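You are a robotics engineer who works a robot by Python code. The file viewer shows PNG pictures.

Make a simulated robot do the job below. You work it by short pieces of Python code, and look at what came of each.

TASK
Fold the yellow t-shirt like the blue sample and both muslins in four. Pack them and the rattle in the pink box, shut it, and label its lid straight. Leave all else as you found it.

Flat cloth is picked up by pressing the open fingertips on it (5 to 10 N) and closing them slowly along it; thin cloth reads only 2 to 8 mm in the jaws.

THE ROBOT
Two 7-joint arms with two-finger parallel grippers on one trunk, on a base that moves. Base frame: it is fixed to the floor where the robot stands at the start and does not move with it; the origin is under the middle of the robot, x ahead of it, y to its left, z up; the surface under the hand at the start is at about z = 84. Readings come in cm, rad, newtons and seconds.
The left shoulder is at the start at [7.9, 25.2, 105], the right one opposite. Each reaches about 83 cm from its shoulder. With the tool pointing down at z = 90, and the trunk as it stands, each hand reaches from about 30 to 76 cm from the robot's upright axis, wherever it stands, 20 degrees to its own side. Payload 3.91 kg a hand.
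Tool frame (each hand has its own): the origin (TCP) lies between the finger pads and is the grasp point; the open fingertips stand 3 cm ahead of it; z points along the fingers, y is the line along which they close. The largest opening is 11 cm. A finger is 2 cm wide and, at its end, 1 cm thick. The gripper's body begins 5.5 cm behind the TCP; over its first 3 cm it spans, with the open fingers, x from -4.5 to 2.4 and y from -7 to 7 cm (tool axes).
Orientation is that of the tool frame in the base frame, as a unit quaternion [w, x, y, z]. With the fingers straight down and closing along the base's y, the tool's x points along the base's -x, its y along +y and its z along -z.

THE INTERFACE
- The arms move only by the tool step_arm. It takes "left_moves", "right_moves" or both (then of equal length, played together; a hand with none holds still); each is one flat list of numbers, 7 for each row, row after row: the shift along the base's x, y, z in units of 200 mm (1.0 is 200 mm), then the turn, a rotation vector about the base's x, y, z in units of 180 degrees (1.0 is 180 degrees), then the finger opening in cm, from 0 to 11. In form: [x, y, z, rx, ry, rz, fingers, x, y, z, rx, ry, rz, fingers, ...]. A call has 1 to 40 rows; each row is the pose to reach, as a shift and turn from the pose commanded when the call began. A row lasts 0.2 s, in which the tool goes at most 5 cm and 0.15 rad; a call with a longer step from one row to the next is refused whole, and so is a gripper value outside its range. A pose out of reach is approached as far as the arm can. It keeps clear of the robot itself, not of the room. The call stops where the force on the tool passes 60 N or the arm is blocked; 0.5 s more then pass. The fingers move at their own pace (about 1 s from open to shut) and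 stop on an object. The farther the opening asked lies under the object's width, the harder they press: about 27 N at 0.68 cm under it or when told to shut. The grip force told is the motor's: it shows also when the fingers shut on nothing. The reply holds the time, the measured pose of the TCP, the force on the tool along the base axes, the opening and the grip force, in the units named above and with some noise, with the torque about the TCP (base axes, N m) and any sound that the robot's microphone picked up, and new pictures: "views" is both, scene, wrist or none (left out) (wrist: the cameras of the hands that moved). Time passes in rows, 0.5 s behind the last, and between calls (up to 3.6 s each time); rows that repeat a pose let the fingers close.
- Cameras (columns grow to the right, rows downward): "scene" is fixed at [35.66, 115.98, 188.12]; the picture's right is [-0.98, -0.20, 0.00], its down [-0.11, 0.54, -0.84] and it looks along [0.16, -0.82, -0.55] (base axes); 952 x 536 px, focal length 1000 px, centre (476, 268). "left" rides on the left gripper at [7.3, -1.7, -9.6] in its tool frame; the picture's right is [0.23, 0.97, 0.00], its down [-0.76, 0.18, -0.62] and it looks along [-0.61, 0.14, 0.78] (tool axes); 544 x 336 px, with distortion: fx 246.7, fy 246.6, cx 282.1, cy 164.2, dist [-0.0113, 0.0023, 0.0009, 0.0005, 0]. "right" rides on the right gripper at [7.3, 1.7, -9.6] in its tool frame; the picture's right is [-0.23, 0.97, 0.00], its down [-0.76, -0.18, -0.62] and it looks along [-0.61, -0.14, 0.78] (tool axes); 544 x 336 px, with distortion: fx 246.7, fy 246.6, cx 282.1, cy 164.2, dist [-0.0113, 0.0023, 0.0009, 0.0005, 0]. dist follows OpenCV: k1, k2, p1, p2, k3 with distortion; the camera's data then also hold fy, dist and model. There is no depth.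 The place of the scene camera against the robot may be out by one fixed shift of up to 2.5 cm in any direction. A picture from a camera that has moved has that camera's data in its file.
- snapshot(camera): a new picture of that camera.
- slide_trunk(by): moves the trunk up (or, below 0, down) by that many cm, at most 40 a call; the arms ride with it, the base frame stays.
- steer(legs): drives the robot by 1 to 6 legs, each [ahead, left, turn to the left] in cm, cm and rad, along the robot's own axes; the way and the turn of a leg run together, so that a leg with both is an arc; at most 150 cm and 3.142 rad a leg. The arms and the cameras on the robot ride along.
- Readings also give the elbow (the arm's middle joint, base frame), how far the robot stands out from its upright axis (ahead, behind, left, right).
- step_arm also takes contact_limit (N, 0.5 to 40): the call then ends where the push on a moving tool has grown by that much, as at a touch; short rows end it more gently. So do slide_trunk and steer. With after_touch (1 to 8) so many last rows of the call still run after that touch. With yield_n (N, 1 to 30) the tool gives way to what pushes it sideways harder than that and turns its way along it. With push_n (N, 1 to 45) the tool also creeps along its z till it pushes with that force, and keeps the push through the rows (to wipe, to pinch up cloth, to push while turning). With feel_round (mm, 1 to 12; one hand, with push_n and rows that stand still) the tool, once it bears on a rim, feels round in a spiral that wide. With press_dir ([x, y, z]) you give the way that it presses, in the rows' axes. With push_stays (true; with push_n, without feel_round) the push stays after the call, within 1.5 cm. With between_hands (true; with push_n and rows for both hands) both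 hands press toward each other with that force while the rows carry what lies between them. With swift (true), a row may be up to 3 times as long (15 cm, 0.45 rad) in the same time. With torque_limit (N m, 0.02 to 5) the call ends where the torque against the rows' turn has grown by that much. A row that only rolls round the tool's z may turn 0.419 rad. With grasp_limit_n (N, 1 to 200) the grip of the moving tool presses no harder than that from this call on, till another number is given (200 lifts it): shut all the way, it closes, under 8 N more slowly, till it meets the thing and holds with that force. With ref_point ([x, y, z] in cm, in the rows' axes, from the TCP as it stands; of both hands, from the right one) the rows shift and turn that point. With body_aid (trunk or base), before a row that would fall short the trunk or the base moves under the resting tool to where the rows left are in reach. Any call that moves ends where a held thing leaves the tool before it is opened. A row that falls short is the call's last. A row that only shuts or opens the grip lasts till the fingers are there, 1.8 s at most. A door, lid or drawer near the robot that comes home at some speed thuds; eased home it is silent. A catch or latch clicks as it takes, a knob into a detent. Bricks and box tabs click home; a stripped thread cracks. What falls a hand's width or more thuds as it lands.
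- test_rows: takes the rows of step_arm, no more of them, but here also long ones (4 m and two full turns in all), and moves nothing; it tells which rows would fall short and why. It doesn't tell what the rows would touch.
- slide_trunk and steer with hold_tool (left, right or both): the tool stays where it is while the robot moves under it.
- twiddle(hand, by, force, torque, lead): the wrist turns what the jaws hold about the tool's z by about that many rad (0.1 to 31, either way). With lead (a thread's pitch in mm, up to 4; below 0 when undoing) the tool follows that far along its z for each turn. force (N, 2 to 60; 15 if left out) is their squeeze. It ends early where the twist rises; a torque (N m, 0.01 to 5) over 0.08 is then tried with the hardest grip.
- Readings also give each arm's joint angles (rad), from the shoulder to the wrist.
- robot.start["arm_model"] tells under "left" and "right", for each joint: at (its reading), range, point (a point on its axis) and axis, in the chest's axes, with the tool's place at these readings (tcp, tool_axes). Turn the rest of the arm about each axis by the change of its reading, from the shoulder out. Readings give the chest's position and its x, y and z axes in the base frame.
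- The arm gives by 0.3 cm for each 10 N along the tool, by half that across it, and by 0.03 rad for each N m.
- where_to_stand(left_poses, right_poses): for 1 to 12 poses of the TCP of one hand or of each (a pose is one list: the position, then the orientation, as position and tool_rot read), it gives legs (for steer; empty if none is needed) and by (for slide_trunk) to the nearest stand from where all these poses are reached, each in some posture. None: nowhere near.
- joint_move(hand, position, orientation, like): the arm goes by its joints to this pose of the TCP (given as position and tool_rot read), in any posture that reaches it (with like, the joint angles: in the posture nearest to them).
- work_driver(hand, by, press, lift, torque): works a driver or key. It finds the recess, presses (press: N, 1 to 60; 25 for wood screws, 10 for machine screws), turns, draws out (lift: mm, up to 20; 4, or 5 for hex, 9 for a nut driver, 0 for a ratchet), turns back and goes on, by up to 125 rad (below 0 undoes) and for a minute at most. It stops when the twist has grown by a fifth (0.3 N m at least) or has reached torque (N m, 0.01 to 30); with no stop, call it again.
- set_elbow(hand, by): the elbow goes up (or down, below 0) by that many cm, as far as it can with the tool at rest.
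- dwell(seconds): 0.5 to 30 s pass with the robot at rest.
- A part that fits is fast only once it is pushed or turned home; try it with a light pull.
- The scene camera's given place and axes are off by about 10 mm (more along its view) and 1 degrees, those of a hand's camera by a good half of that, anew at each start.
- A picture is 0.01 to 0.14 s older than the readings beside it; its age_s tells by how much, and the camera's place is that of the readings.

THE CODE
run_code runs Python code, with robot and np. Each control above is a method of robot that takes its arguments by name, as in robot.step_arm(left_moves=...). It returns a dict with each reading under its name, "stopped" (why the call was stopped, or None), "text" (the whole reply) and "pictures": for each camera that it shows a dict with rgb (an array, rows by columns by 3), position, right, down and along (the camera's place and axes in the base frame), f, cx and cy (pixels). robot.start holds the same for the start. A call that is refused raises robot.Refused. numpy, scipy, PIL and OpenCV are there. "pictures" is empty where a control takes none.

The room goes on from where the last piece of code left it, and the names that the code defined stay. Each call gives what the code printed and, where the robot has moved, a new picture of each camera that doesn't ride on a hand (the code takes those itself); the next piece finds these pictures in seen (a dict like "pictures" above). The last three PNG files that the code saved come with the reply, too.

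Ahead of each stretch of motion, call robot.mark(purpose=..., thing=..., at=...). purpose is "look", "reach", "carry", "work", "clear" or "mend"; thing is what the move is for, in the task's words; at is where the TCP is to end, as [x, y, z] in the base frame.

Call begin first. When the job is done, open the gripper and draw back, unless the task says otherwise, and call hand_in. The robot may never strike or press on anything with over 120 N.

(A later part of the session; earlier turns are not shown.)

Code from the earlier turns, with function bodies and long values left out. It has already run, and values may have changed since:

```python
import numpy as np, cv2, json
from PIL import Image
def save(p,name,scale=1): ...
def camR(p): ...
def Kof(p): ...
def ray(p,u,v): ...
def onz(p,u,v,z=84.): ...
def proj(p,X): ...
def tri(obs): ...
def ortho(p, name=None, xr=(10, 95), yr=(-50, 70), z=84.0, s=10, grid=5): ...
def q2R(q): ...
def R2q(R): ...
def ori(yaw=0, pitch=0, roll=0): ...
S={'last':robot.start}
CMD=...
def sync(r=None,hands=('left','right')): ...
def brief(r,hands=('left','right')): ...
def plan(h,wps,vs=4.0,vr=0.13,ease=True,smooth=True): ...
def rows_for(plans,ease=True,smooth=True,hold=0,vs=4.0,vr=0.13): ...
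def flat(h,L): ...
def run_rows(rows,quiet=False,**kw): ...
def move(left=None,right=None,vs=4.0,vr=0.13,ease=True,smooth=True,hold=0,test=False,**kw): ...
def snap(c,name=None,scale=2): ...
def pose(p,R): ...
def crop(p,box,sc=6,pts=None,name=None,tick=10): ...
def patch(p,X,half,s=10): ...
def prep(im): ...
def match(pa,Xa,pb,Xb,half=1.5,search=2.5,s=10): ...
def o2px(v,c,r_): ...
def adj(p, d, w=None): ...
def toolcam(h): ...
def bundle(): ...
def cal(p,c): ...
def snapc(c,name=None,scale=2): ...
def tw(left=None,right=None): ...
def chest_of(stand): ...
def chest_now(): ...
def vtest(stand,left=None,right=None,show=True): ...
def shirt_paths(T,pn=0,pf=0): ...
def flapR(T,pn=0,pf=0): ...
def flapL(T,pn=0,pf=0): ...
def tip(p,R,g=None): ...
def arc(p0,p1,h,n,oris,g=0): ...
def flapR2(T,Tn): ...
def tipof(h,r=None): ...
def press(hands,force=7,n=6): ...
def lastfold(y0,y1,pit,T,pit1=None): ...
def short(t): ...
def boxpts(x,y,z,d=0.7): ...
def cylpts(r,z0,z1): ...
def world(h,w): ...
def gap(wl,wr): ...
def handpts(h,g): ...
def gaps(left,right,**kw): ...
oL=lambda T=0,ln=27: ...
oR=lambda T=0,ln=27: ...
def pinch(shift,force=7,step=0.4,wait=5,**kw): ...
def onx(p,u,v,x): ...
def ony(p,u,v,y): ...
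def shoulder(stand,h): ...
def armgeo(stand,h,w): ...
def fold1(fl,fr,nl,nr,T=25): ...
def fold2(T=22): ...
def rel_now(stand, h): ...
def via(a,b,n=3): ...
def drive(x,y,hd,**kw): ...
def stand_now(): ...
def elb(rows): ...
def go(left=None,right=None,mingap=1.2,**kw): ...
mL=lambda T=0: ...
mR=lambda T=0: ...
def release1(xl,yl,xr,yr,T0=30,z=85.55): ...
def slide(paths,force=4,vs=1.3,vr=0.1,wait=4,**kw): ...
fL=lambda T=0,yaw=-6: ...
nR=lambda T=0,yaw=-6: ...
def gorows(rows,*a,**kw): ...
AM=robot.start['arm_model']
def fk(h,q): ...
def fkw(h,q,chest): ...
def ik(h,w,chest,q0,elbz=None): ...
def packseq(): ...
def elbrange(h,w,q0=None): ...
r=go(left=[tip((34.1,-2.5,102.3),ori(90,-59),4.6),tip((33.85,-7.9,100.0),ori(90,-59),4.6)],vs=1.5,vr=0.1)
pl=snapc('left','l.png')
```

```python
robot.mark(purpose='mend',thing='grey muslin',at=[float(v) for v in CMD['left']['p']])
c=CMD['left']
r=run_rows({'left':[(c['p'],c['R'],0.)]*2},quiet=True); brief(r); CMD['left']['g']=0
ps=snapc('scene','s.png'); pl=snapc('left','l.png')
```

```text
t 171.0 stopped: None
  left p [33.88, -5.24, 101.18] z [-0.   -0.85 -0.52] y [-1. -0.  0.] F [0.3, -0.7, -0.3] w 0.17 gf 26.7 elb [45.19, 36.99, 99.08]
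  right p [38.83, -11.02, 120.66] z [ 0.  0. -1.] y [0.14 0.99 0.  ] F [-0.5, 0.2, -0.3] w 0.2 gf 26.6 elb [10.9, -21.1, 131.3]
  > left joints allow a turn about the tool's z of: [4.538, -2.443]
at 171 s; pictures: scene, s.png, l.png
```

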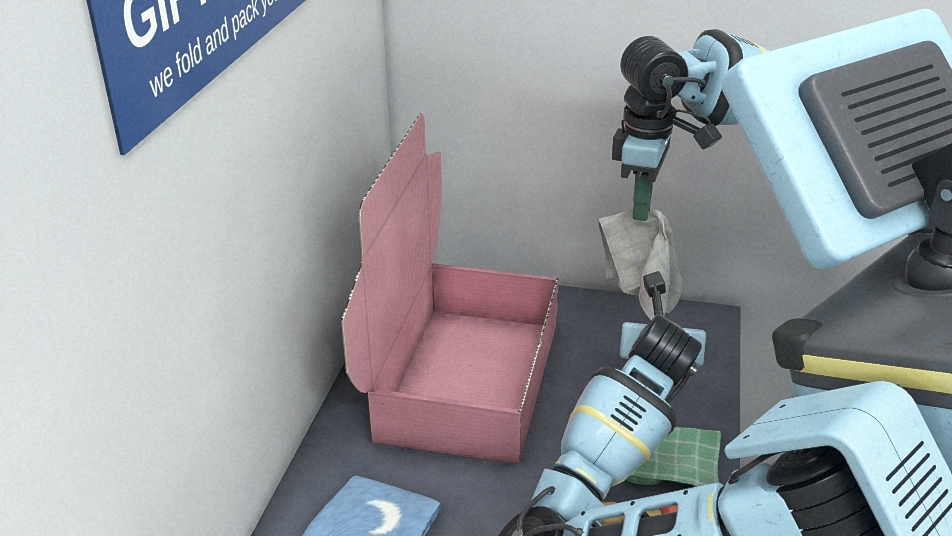

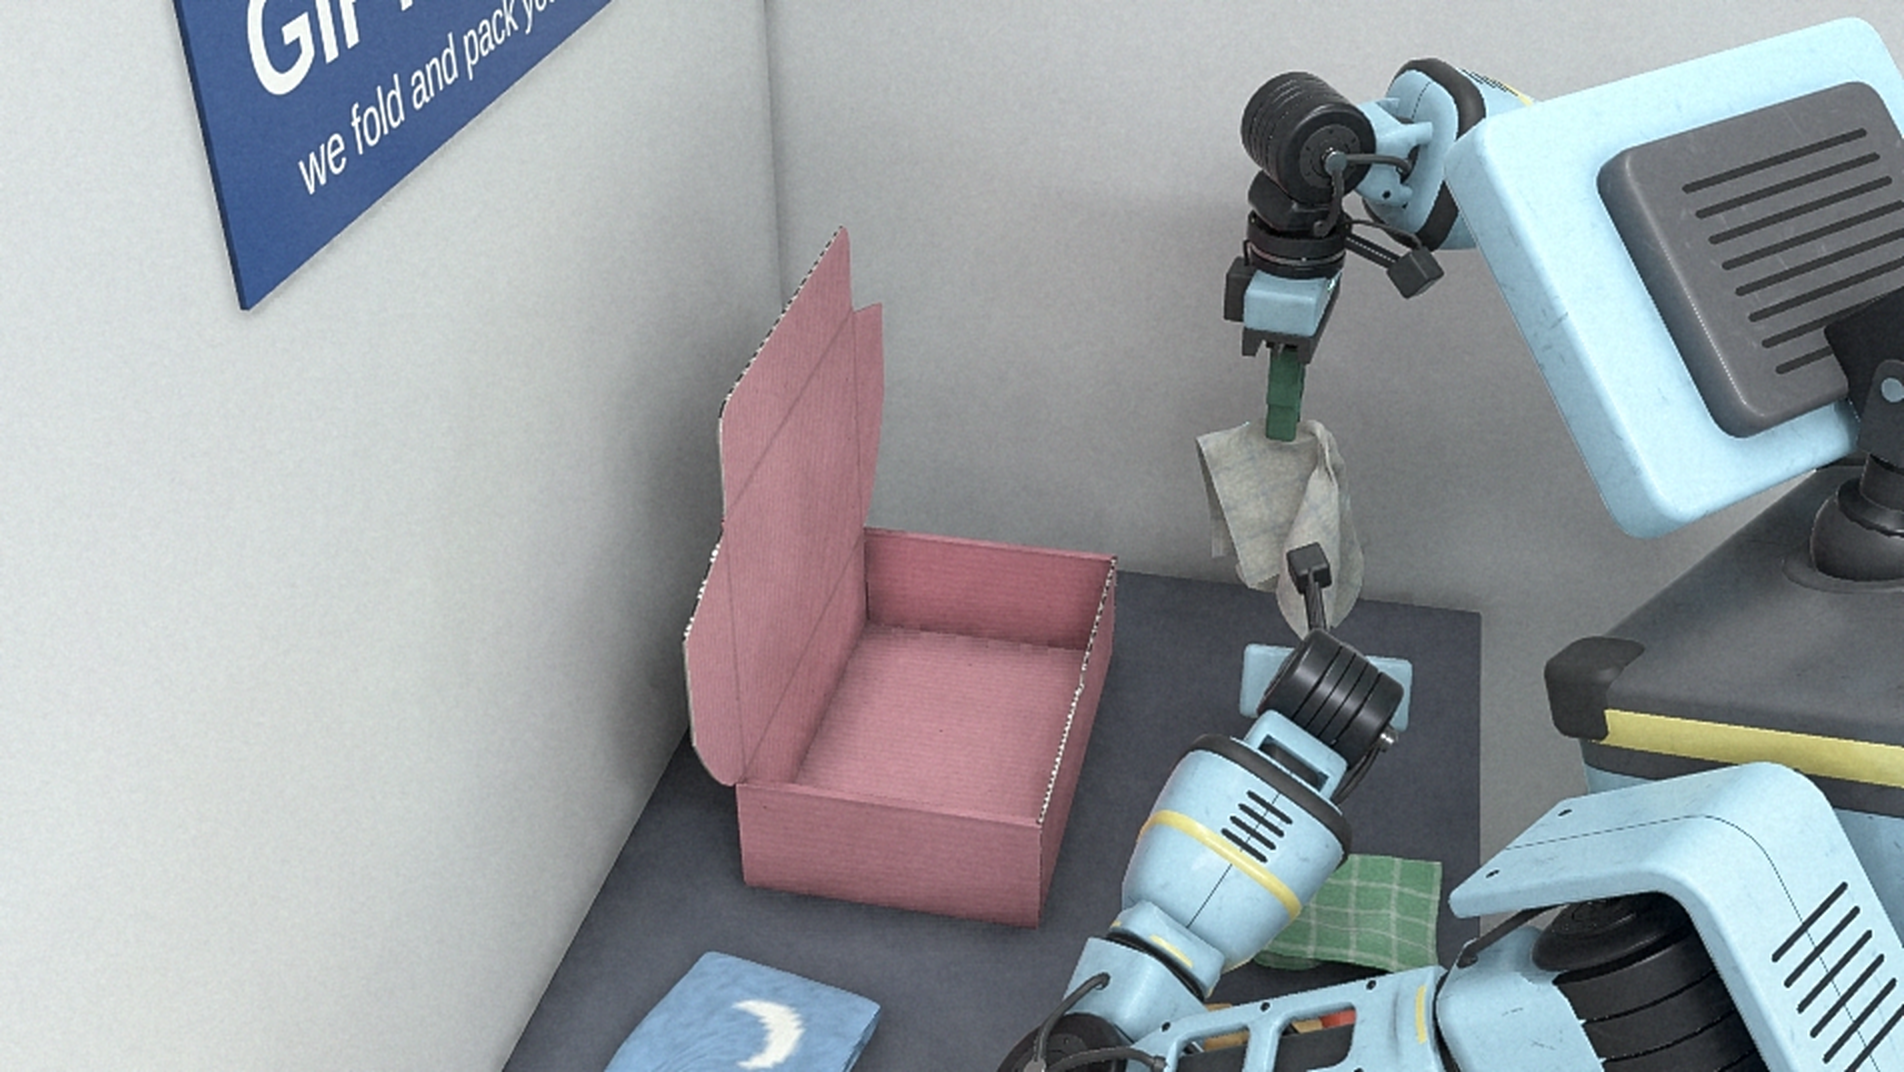

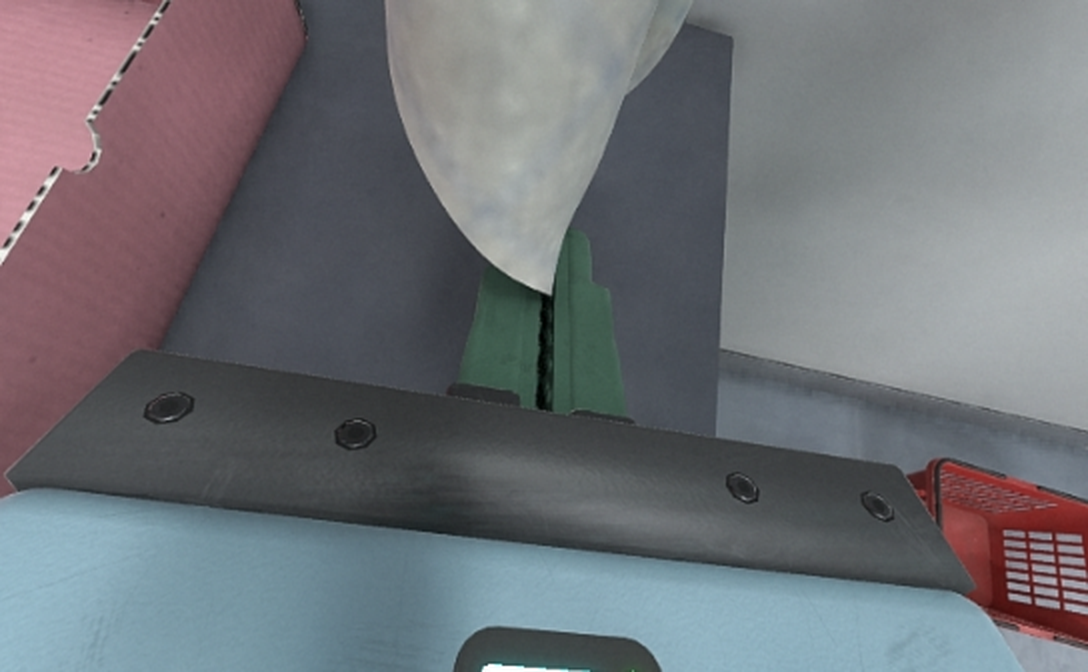

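```python
print(stand_now(), S['last']['robot x, y, heading'])
L=[tip((35,-6.5,102.5),ori(90,0,-55),0),tip((38,-6,110),ori(85,0,-38),0),tip((41,-7,118),ori(80,0,-20),0)]
Rr=[tip((38.5,-19,115.5),ori(-6,5),0),tip((37,-23.5,112),ori(0,15),0),tip((35,-22,110),ori(10,28),0)]
for a,b in zip(L,Rr):
    print(np.linalg.norm((a[0]+3*a[1].apply([0,0,1]))-(b[0]+3*b[1].apply([0,0,1]))))
go(left=L,right=Rr,dry=True)
```

```text
(-0.06, 24.33, np.float64(-35.29420018005871), 119.22) [-0.06, 24.33, -0.616]
18.371173070873837
17.64227876437735
18.027756377319946
17 rows, gap 2.5, elbow bound -31.9, every row is in reach
NOT MOVED
at 171 s; pictures: scene
```

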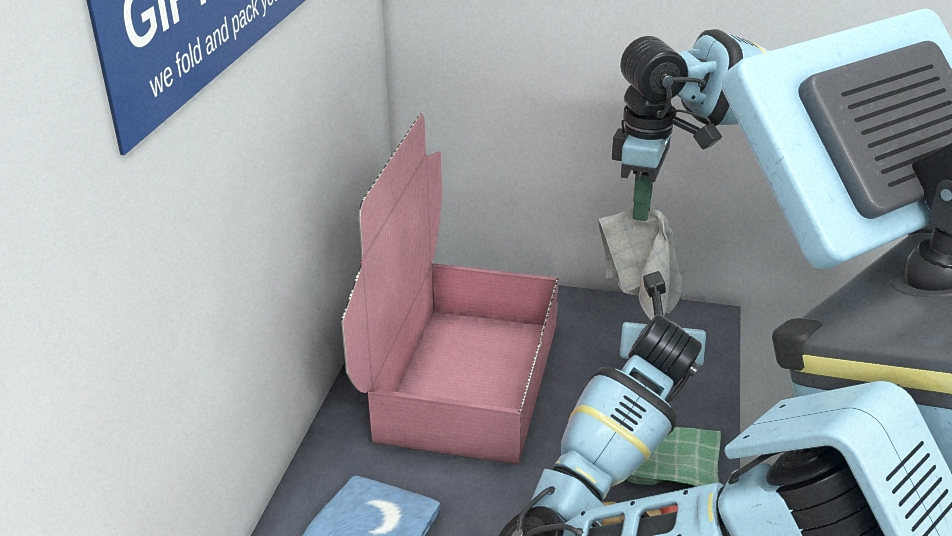

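```python
robot.mark(purpose='mend',thing='grey muslin',at=[41,-6,121])
go(left=L,right=Rr,vs=3,quiet=True);brief(S['last'])
ps=snapc('scene','s.png'); pl=snapc('left','l.png'); pr=snapc('right','r.png')
```

```text
18 rows, gap 2.4, elbow bound -31.9, every row is in reach
t 175.3 stopped: None
  left p [40.01, -6.82, 120.37] z [ 0.34 -0.06 -0.94] y [-0.93  0.16 -0.34] F [-1.2, -1.7, -1.6] w 0.17 gf 27.3 elb [42.0, 23.51, 133.21]
  right p [33.54, -22.24, 112.36] z [ 0.46  0.09 -0.89] y [-0.18  0.98  0.01] F [0.7, 1.9, 1.5] w 0.2 gf 27.1 elb [-4.38, -31.49, 122.7]
  > left joints allow a turn about the tool's z of: [3.142, -2.793]
  > right joints allow a turn about the tool's z of: [5.934, 0.0]
at 176 s; pictures: scene, s.png, l.png, r.png
```

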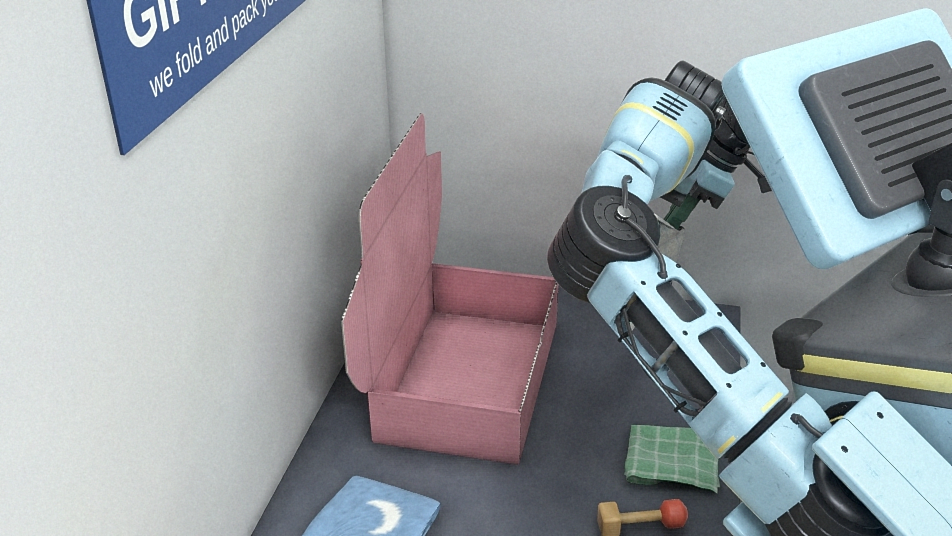

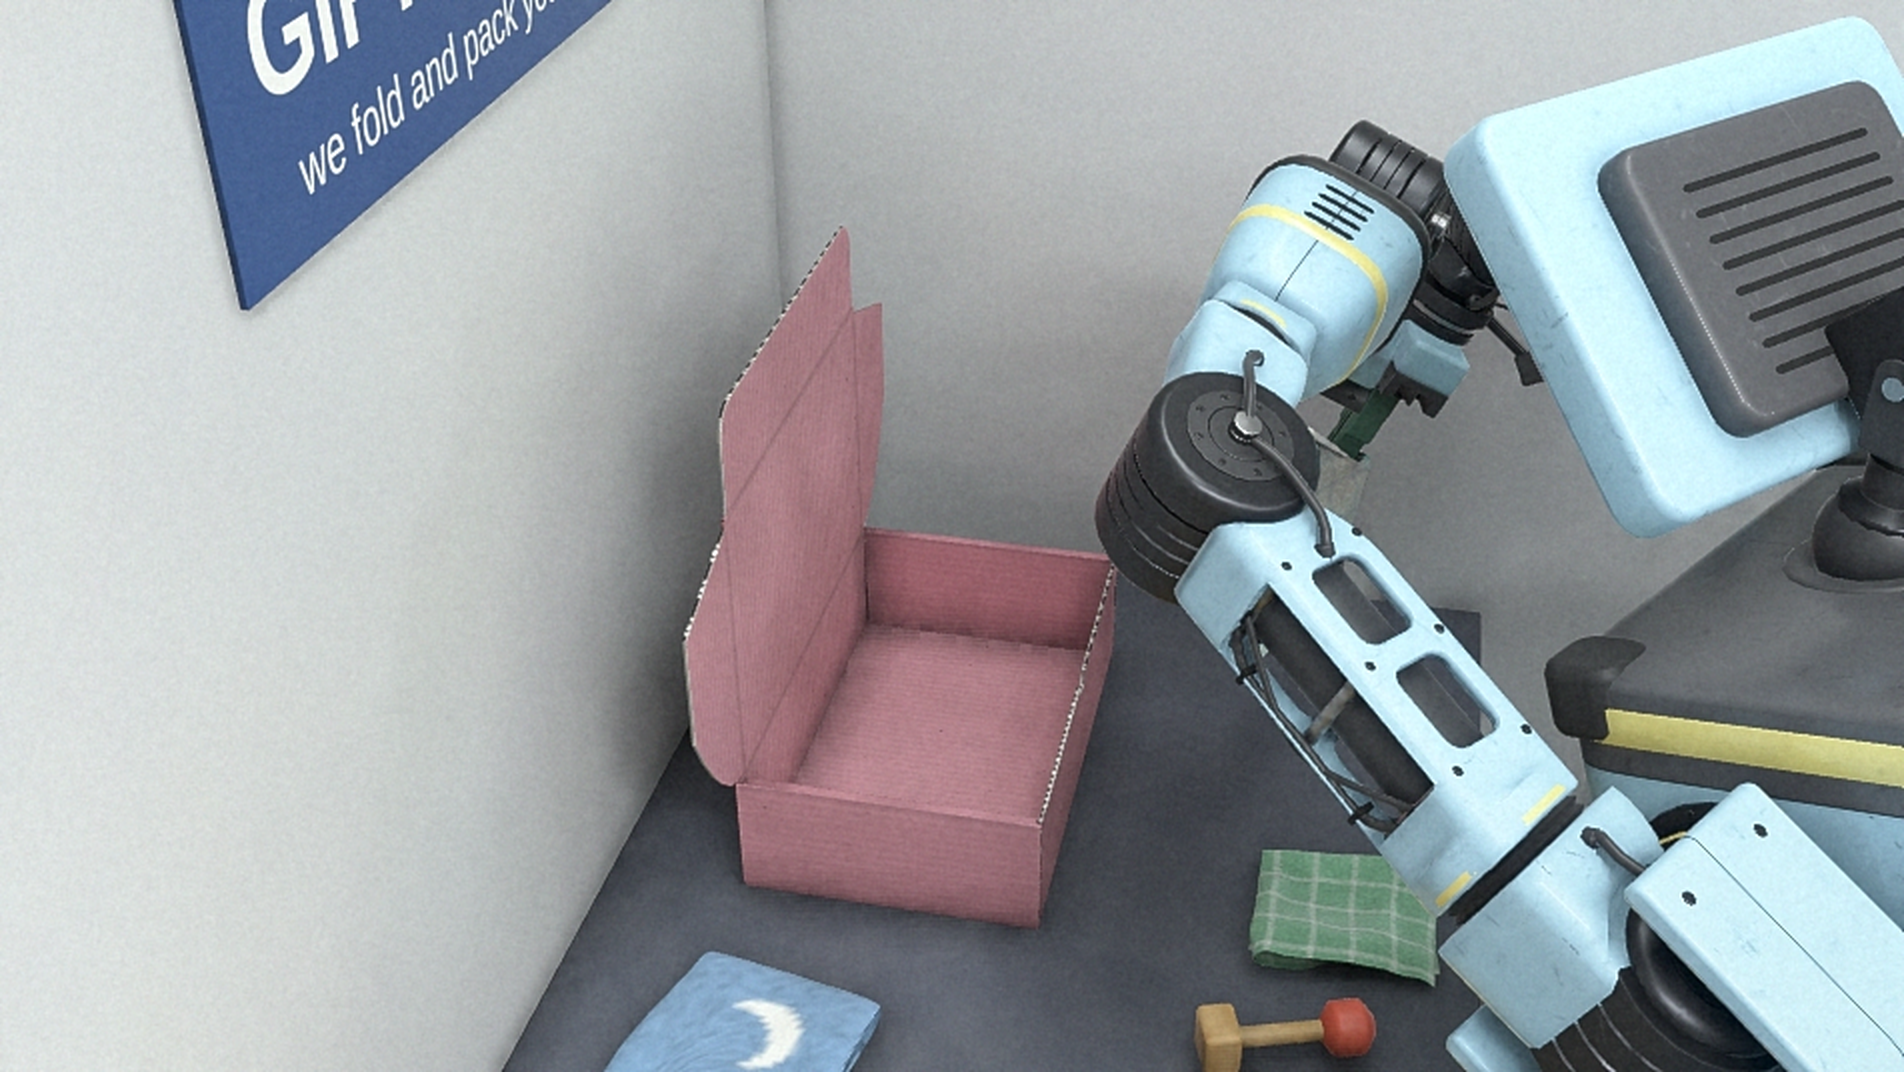

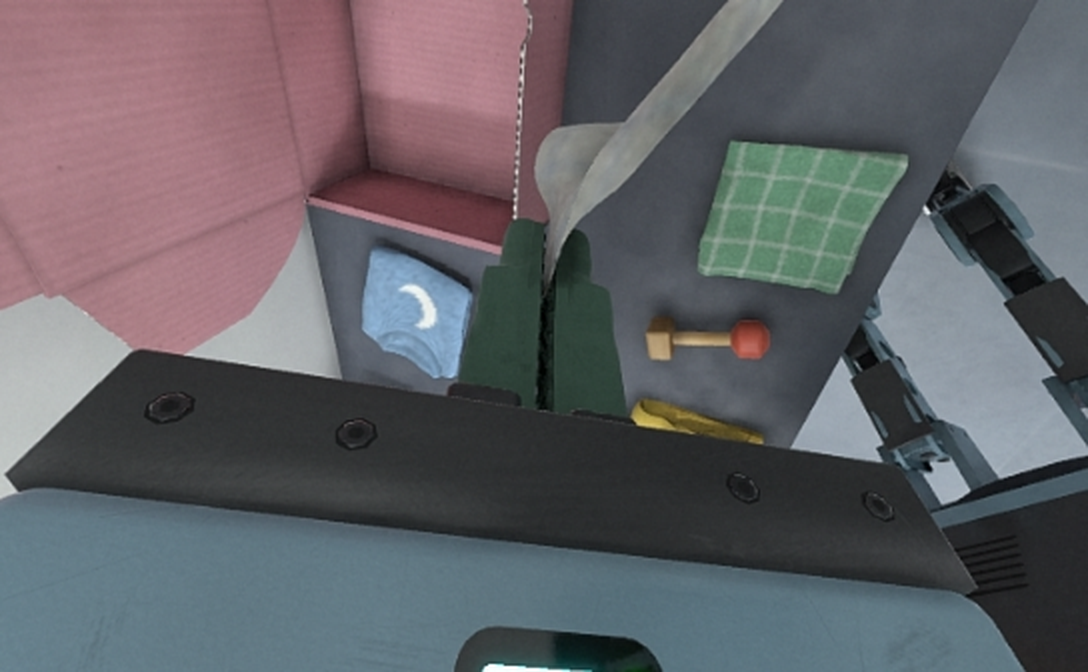

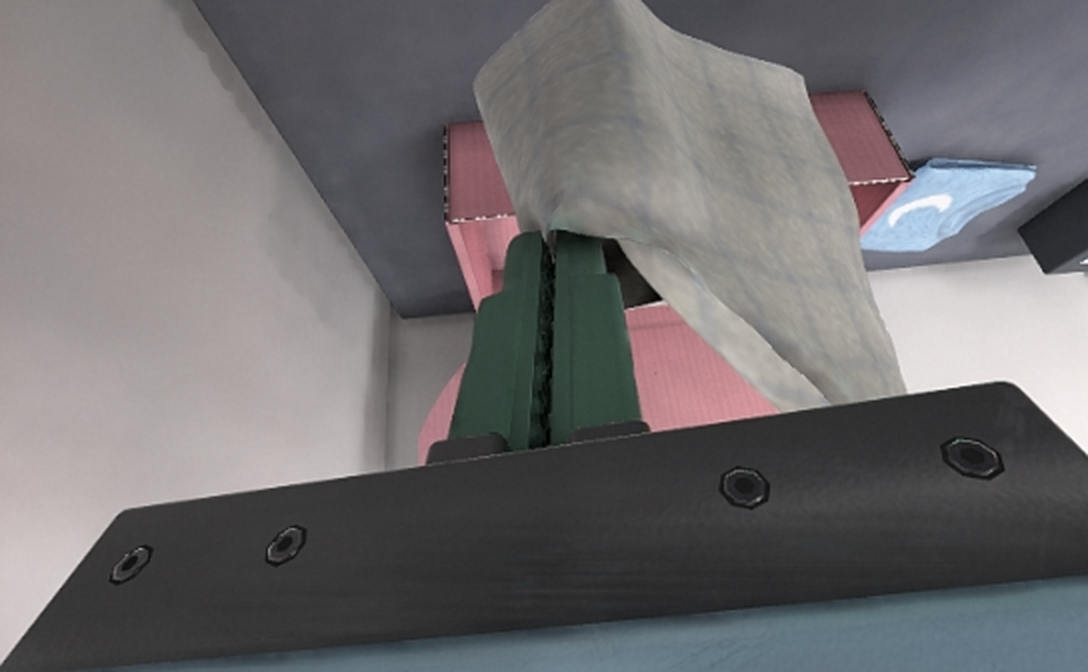

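```python
L=[tip((41,-7.5,118.5),ori(78,0,-18),0),tip((41,-8,120),ori(65,0,-10),0),tip((41,-8,122),ori(45,0,0),0)]
Rr=[tip((34.3,-21.7,110.8),ori(8,28),3),tip((31,-19,109),ori(2,33),4.5),tip((30,-12,106),ori(0,40),4.5)]
robot.mark(purpose='mend',thing='grey muslin',at=[28,-12,108])
c=CMD['right']
rows=rows_for({'left':plan('left',L,3),'right':plan('right',Rr,3)})
pre={'left':[(CMD['left']['p'],CMD['left']['R'],0)]*3,'right':[(c['p'],c['R'],g) for g in(1.0,2.0,3.0)]}
rows={h:pre[h]+[(p,R,max(g,3.0) if h=='right' else g) for p,R,g in rows[h]]+[rows[h][-1]]*2 for h in rows}
gorows(rows,quiet=True);brief(S['last'])
ps=snapc('scene','s.png'); pl=snapc('left','l.png'); pr=snapc('right','r.png')
```

```text
12 rows, gap 7.0, elbow bound -32.6, every row is in reach
t 179.4 stopped: None
  left p [41.03, -7.93, 124.66] z [ 0.  0. -1.] y [-0.71  0.7  -0.  ] F [0.0, -0.3, 0.0] w 0.17 gf 27.5 elb [39.6, 21.3, 133.79]
  right p [27.98, -11.94, 107.96] z [ 0.64  0.   -0.77] y [0.   1.   0.01] F [0.1, 0.2, -0.3] w 4.38 gf 0.2 elb [-7.51, -32.1, 120.71]
  > left joints allow a turn about the tool's z of: [2.269, -4.014]
  > right joints allow a turn about the tool's z of: [5.76, -0.873]
at 181 s; pictures: scene, s.png, l.png, r.png
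```

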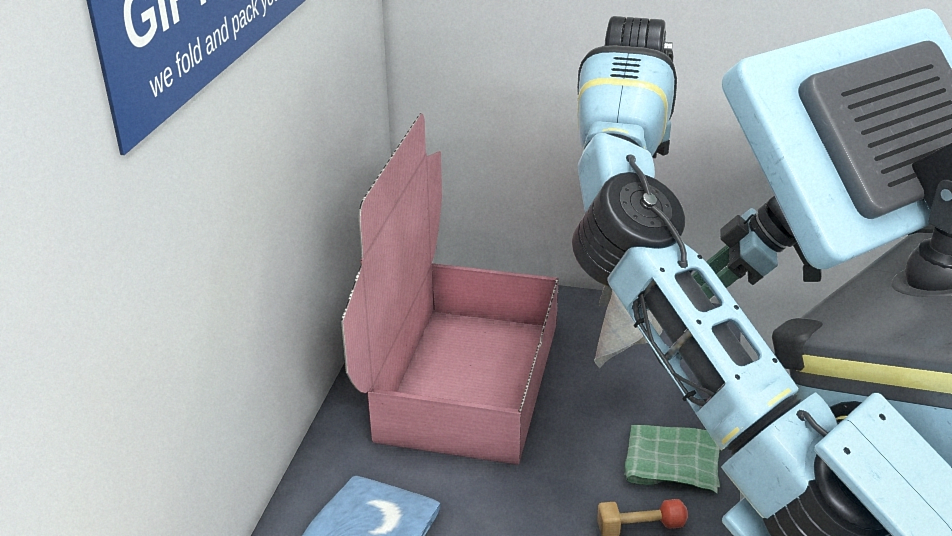

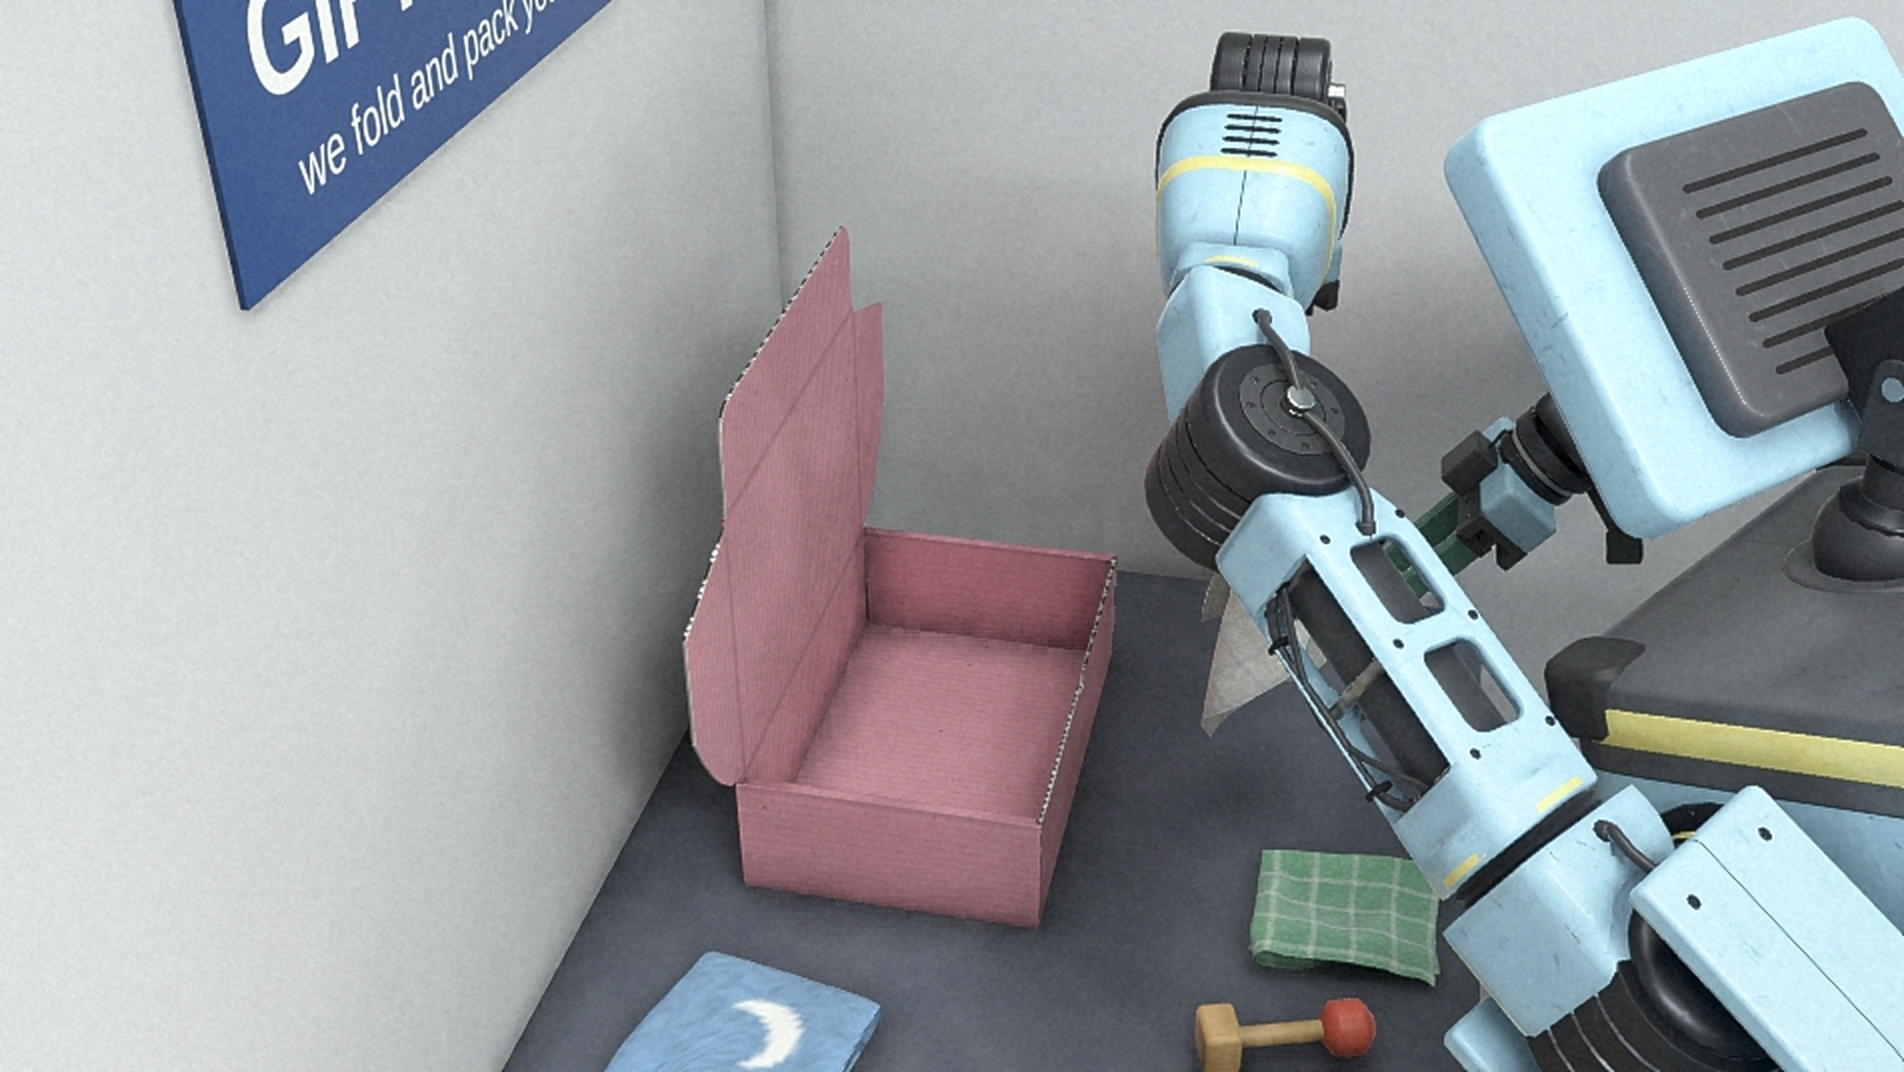

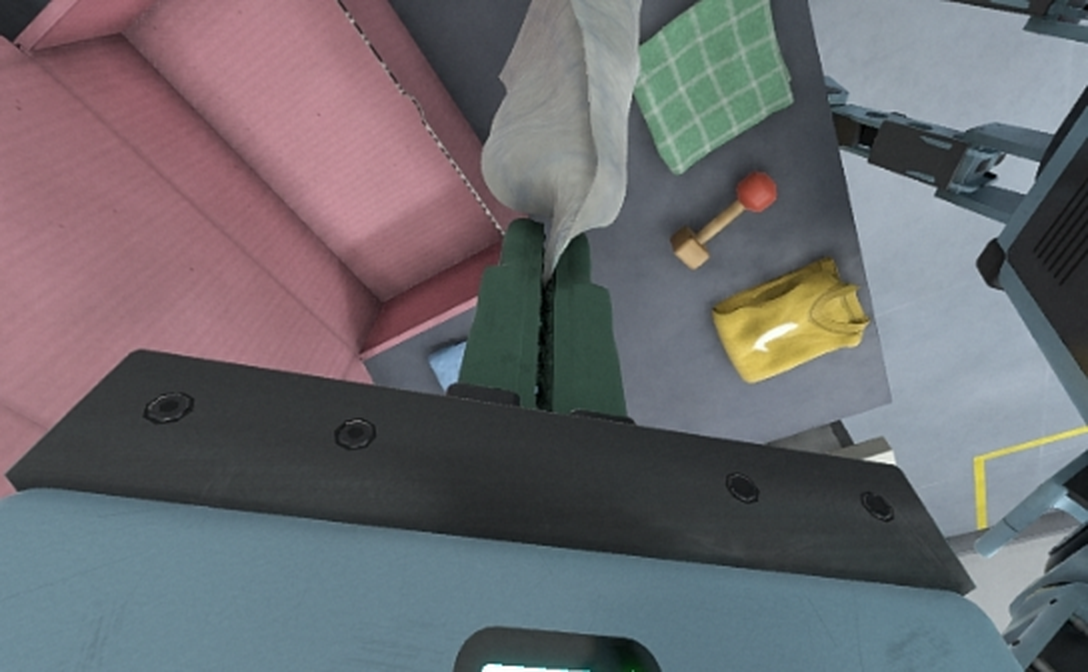

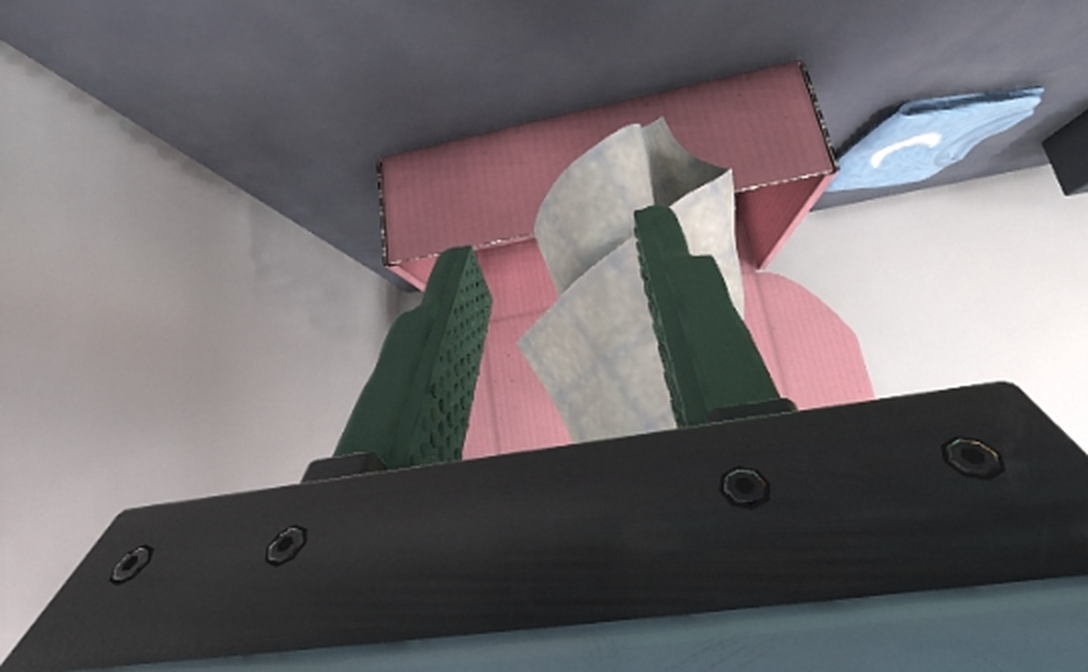

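```python
pr0=pr
ps=snapc('scene'); pl=snapc('left'); pr=snapc('right')
a=crop(pr,(230,40,400,240),5); b=crop(pl,(200,0,370,200),5); c=crop(ps,(570,230,700,383),6.536)
h=min(a.shape[0],b.shape[0],c.shape[0]);Image.fromarray(np.hstack([a[:h],b[:h]])).save('c.png');Image.fromarray(c).save('d.png')
TL=tipof('left');print(TL)
d=ray(pr,259,171.5);o=np.array(pr['position']);print(o,d)
for t in range(12,34,2):
    X=o+d*t;print(t,np.round(X,1),round(np.linalg.norm(X-TL),1),np.round(proj(pl,X)[0]),np.round(proj(ps,X)[0]))
print(tri([(pr,331,59),(ps,604,367.5)]))
```

```text
[ 41.04106572  -7.9253723  121.66002398]
[ 16.98917336 -10.15589145 110.64846454] [ 0.94960639 -0.23745687 -0.2046019 ]
12 [ 28.4 -13.  108.2] 19.2 [383. -88.] [707. 272.]
14 [ 30.3 -13.5 107.8] 18.4 [356. -77.] [693. 272.]
16 [ 32.2 -14.  107.4] 17.9 [330. -67.] [680. 271.]
18 [ 34.1 -14.4 107. ] 17.5 [306. -57.] [667. 271.]
20 [ 36.  -14.9 106.6] 17.4 [284. -48.] [654. 270.]
22 [ 37.9 -15.4 106.1] 17.5 [263. -40.] [641. 270.]
24 [ 39.8 -15.9 105.7] 17.8 [243. -32.] [629. 269.]
26 [ 41.7 -16.3 105.3] 18.4 [225. -24.] [617. 269.]
28 [ 43.6 -16.8 104.9] 19.1 [207. -17.] [604. 268.]
30 [ 45.5 -17.3 104.5] 20.0 [190. -10.] [592. 268.]
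32 [ 47.4 -17.8 104.1] 21.1 [175.  -3.] [580. 267.]
(array([42.26664502, -6.50191045, 93.80182285]), [array([ 0.7, -1.8]), array([-0.6, -1.2])])
at 184 s; pictures: c.png, d.png
```

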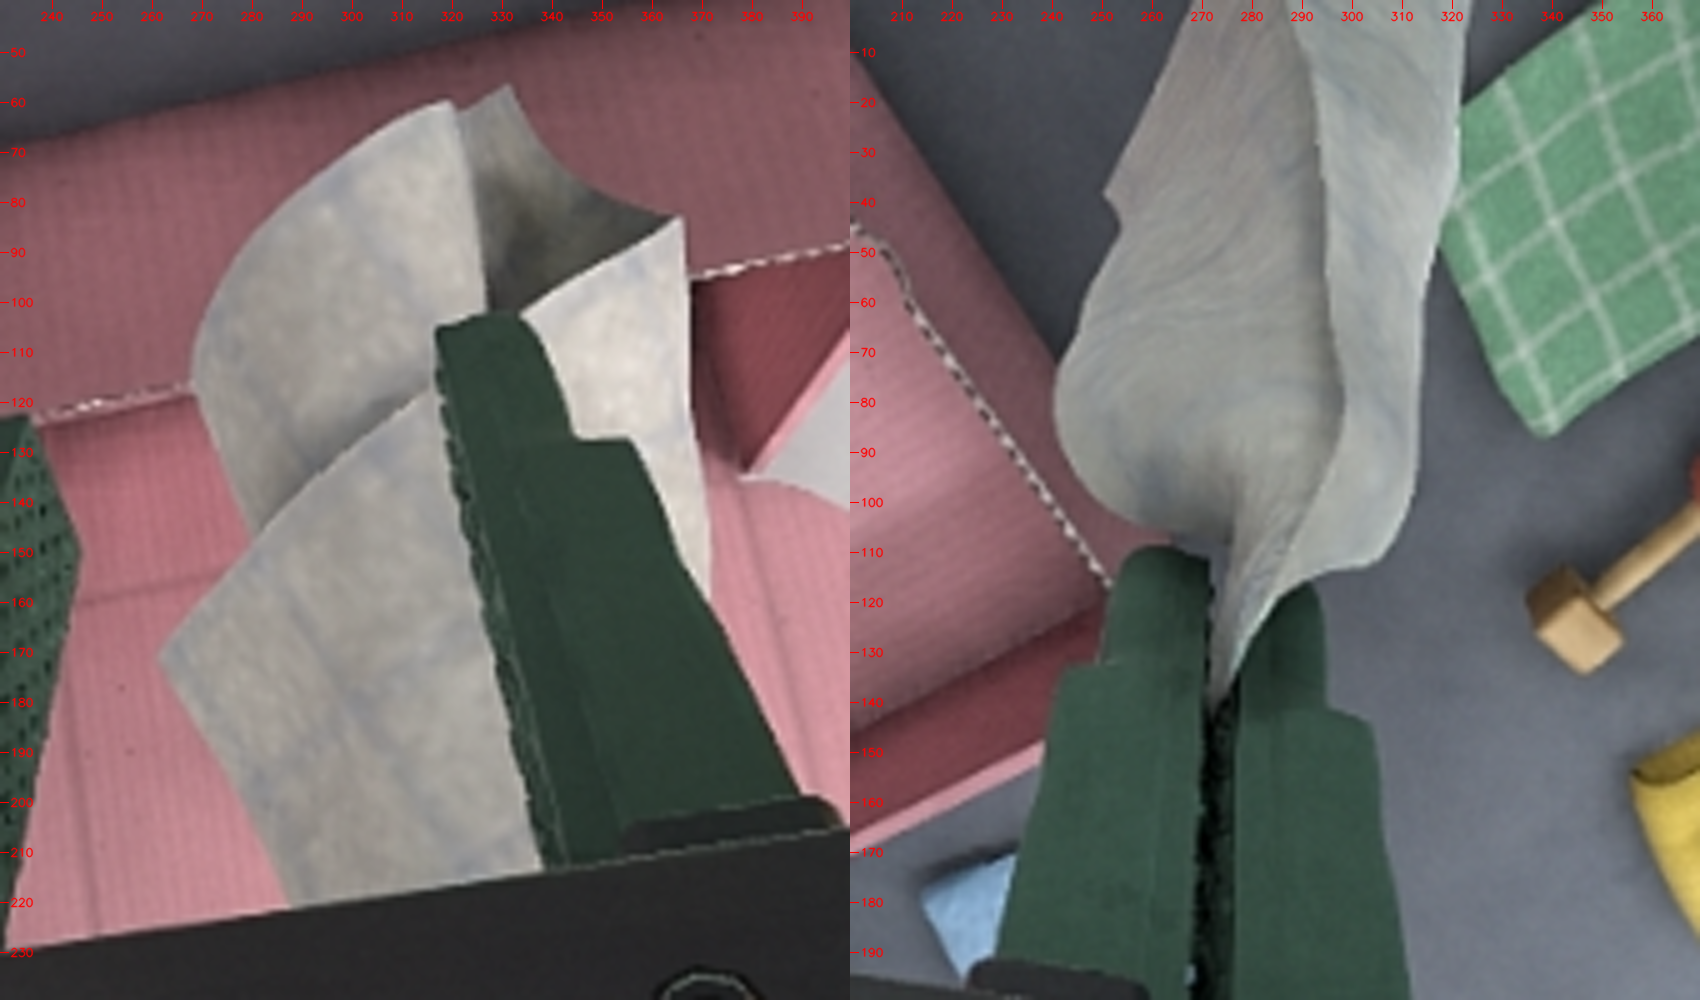

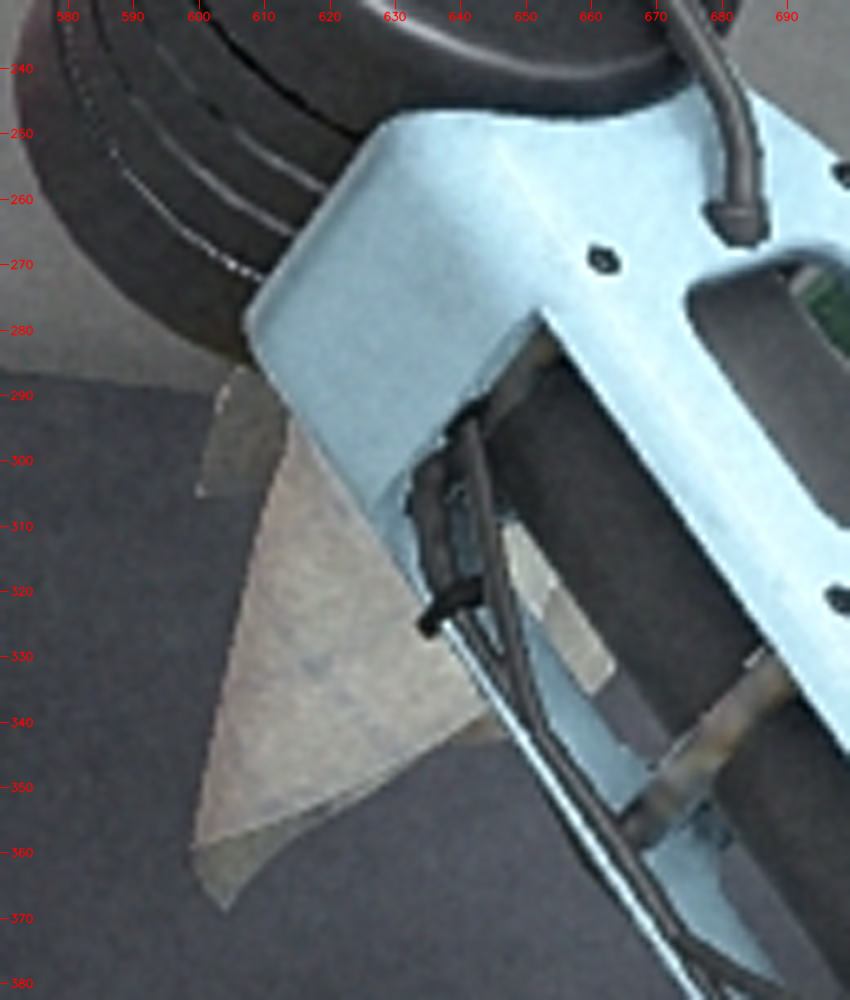

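```python
print(tri([(pr,366,83),(ps,663.5,332)]))
print(tri([(pr,366,83),(ps,599,359)]))
print(tri([(pr,319.5,60),(ps,647,342)]))
prA=pr;TLA=tipof('left');RLA=q2R(S['last']['left_tool_rot'])
L=[tip((46,-10,122),ori(-10,0,0),0)]
Rr=[tip((33,-13,109.5),ori(33,55),4.0)]
go(left=L,right=Rr,dry=True)
print(elbrange('right',Rr[0]),elbrange('left',L[0]))
print(AM['right']['range'])
```

```text
(array([ 33.92984077,  -5.71130909, 101.95351362]), [array([ 0.5, -1.1]), array([-0.2, -0.5])])
(array([42.86489764, -3.43956479, 97.47468603]), [array([ 0. , -0.1]), array([-0. , -0.1])])
(array([36.1134279 , -8.40272375, 97.84395658]), [array([ 0.2, -0.5]), array([-0.1, -0.3])])
9 rows, gap 13.9, elbow bound -32.7, left: row 8, 9 (row 8: the arm would meet the robot's body; short by 0.6 cm and 0.105 rad; no clear posture reaches the last pose from here; it does with the base 10.0 cm ahead and 0.0 to the left; it does with the tool turned by [-0.209, -0.157, 0.0] rad about the base axes; with body_aid the robot looks for a place from which the rows are in reach)
right: row 7, 8, 9 (row 7: joint 7 at its end; short by 0.4 cm and 0.052 rad; another posture of the arm reaches the last pose; with body_aid the robot looks for a place from which the rows are in reach)
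NOT MOVED
(array([-10.9, -31.5, 126. ]), np.float64(4.08), array([ 2.4 ,  1.01, -1.99,  2.22, -1.56,  0.45, -3.  ])) (array([ 33. ,  16.2, 133.6]), np.float64(0.12), array([ 2.54, -0.35, -2.57,  0.32, -0.31,  1.82, -2.18]))
[[-1.15192, 2.96706], [-0.40143, 2.56563], [-2.56563, 2.56563], [0.03491, 2.51327], [-2.86234, 2.86234], [-2.00713, 2.00713], [-3.00197, 3.00197]]
at 184 s; pictures: scene
```

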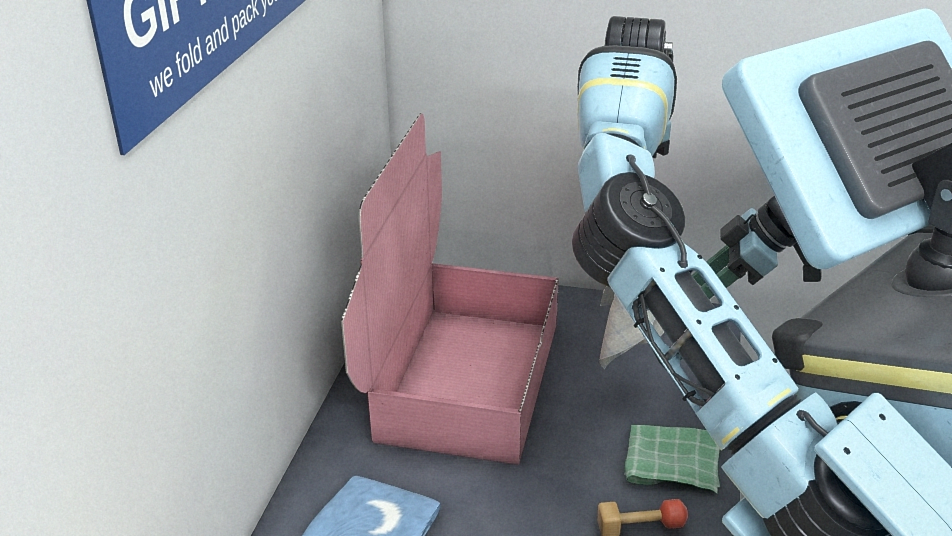

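```python
print(tri([(pl,251,39),(ps,600,305)]))
for ly,lp in [(-30,(44,-9,120)),(-40,(44,-9,119))]:
  for ry,rp in [(10,55),(0,55),(15,50)]:
    L=[tip(lp,ori(ly,0,0),0)]
    Rr=[tip((31.5,-8.5,106),ori(ry,rp),4.0)]
    print(ly,ry,rp);go(left=L,right=Rr,dry=True)
    print(elbrange('right',Rr[0]),elbrange('left',L[0]))
```

```text
(array([ 43.42595412, -10.21525305, 102.44268704]), [array([-0.9,  0.6]), array([0.8, 0.3])])
-30 10 55
12 rows, gap 13.8, elbow bound -32.6, every row is in reach
NOT MOVED
(array([ -6.1, -26.3, 137.1]), np.float64(0.02), array([ 2.8 ,  0.69, -2.53,  2.45, -2.86,  0.47, -1.28])) (array([ 32.4,  19.4, 138.6]), np.float64(0.01), array([ 2.72, -0.28, -2.57,  0.74, -0.24,  1.59, -2.46]))
-30 0 55
12 rows, gap 13.8, elbow bound -32.5, every row is in reach
NOT MOVED
(array([ -3.1, -23.4, 140. ]), np.float64(0.0), array([ 2.85,  0.54, -2.54,  2.5 , -2.86,  0.67, -1.03])) (array([ 32.4,  19.4, 138.6]), np.float64(0.01), array([ 2.72, -0.28, -2.57,  0.74, -0.24,  1.59, -2.46]))
-30 15 50
12 rows, gap 13.8, elbow bound -32.6, every row is in reach
NOT MOVED
(array([ -6.1, -25.1, 138.8]), np.float64(0.0), array([ 2.86,  0.65, -2.57,  2.38, -2.64,  0.29, -1.5 ])) (array([ 32.4,  19.4, 138.6]), np.float64(0.01), array([ 2.72, -0.28, -2.57,  0.74, -0.24,  1.59, -2.46]))
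-40 10 55
13 rows, gap 13.8, elbow bound -32.6, every row is in reach
NOT MOVED
(array([ -6.1, -26.3, 137.1]), np.float64(0.02), array([ 2.8 ,  0.69, -2.53,  2.45, -2.86,  0.47, -1.28])) (array([ 32.5,  19.5, 138.7]), np.float64(0.01), array([ 2.72, -0.27, -2.57,  0.78, -0.24,  1.55, -2.63]))
-40 0 55
13 rows, gap 13.8, elbow bound -32.5, every row is in reach
NOT MOVED
(array([ -3.1, -23.4, 140. ]), np.float64(0.0), array([ 2.85,  0.54, -2.54,  2.5 , -2.86,  0.67, -1.03])) (array([ 32.5,  19.5, 138.7]), np.float64(0.01), array([ 2.72, -0.27, -2.57,  0.78, -0.24,  1.55, -2.63]))
-40 15 50
13 rows, gap 13.7, elbow bound -32.6, every row is in reach
NOT MOVED
(array([ -6.1, -25.1, 138.8]), np.float64(0.0), array([ 2.86,  0.65, -2.57,  2.38, -2.64,  0.29, -1.5 ])) (array([ 32.5,  19.5, 138.7]), np.float64(0.01), array([ 2.72, -0.27, -2.57,  0.78, -0.24,  1.55, -2.63]))
at 184 s; pictures: scene
```

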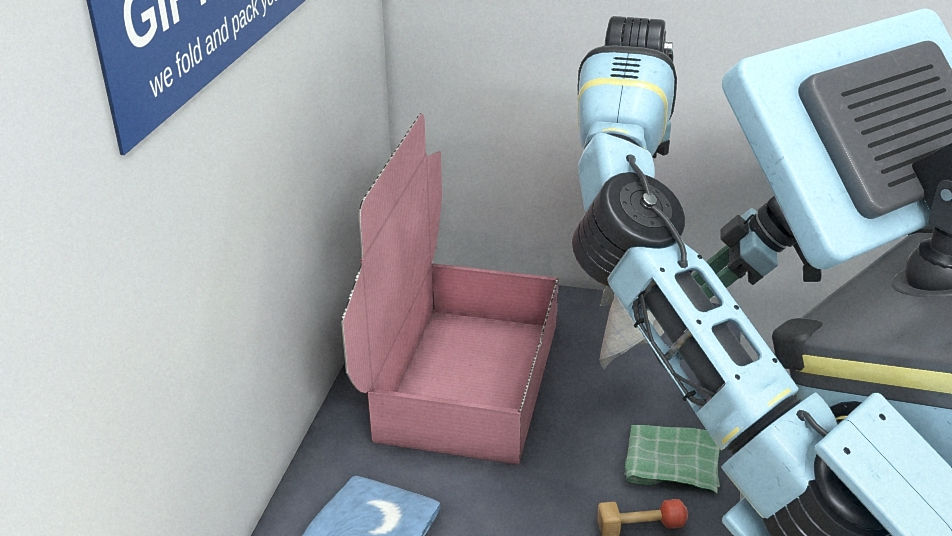

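```python
L=[tip((43.3,-10.8,118.5),ori(-38,0,0),0)]
Rr=[tip((30,-7.8,106),ori(10,53),4.0)]
robot.mark(purpose='mend',thing='grey muslin',at=[27.6,-8.2,107.8])
go(left=L,right=Rr,vr=0.11,hold=2,quiet=True);brief(S['last'])
ps=snapc('scene','s.png'); pl=snapc('left','l.png'); pr=snapc('right','r.png')
```

```text
17 rows, gap 13.7, elbow bound -32.6, every row is in reach
t 187.7 stopped: None
  left p [43.31, -10.74, 121.13] z [ 0.01 -0.   -1.  ] y [0.61 0.79 0.  ] F [-0.2, -0.1, 0.5] w 0.17 gf 26.8 elb [38.49, 18.29, 130.6]
  right p [27.54, -8.21, 107.47] z [ 0.79  0.14 -0.6 ] y [-0.18  0.98  0.  ] F [-0.1, 0.3, 0.4] w 4.08 gf 0.1 elb [-9.61, -32.29, 117.8]
  > left joints allow a turn about the tool's z of: [0.698, -5.236]
  > right joints allow a turn about the tool's z of: [6.109, -1.571]
at 190 s; pictures: scene, s.png, l.png, r.png
```

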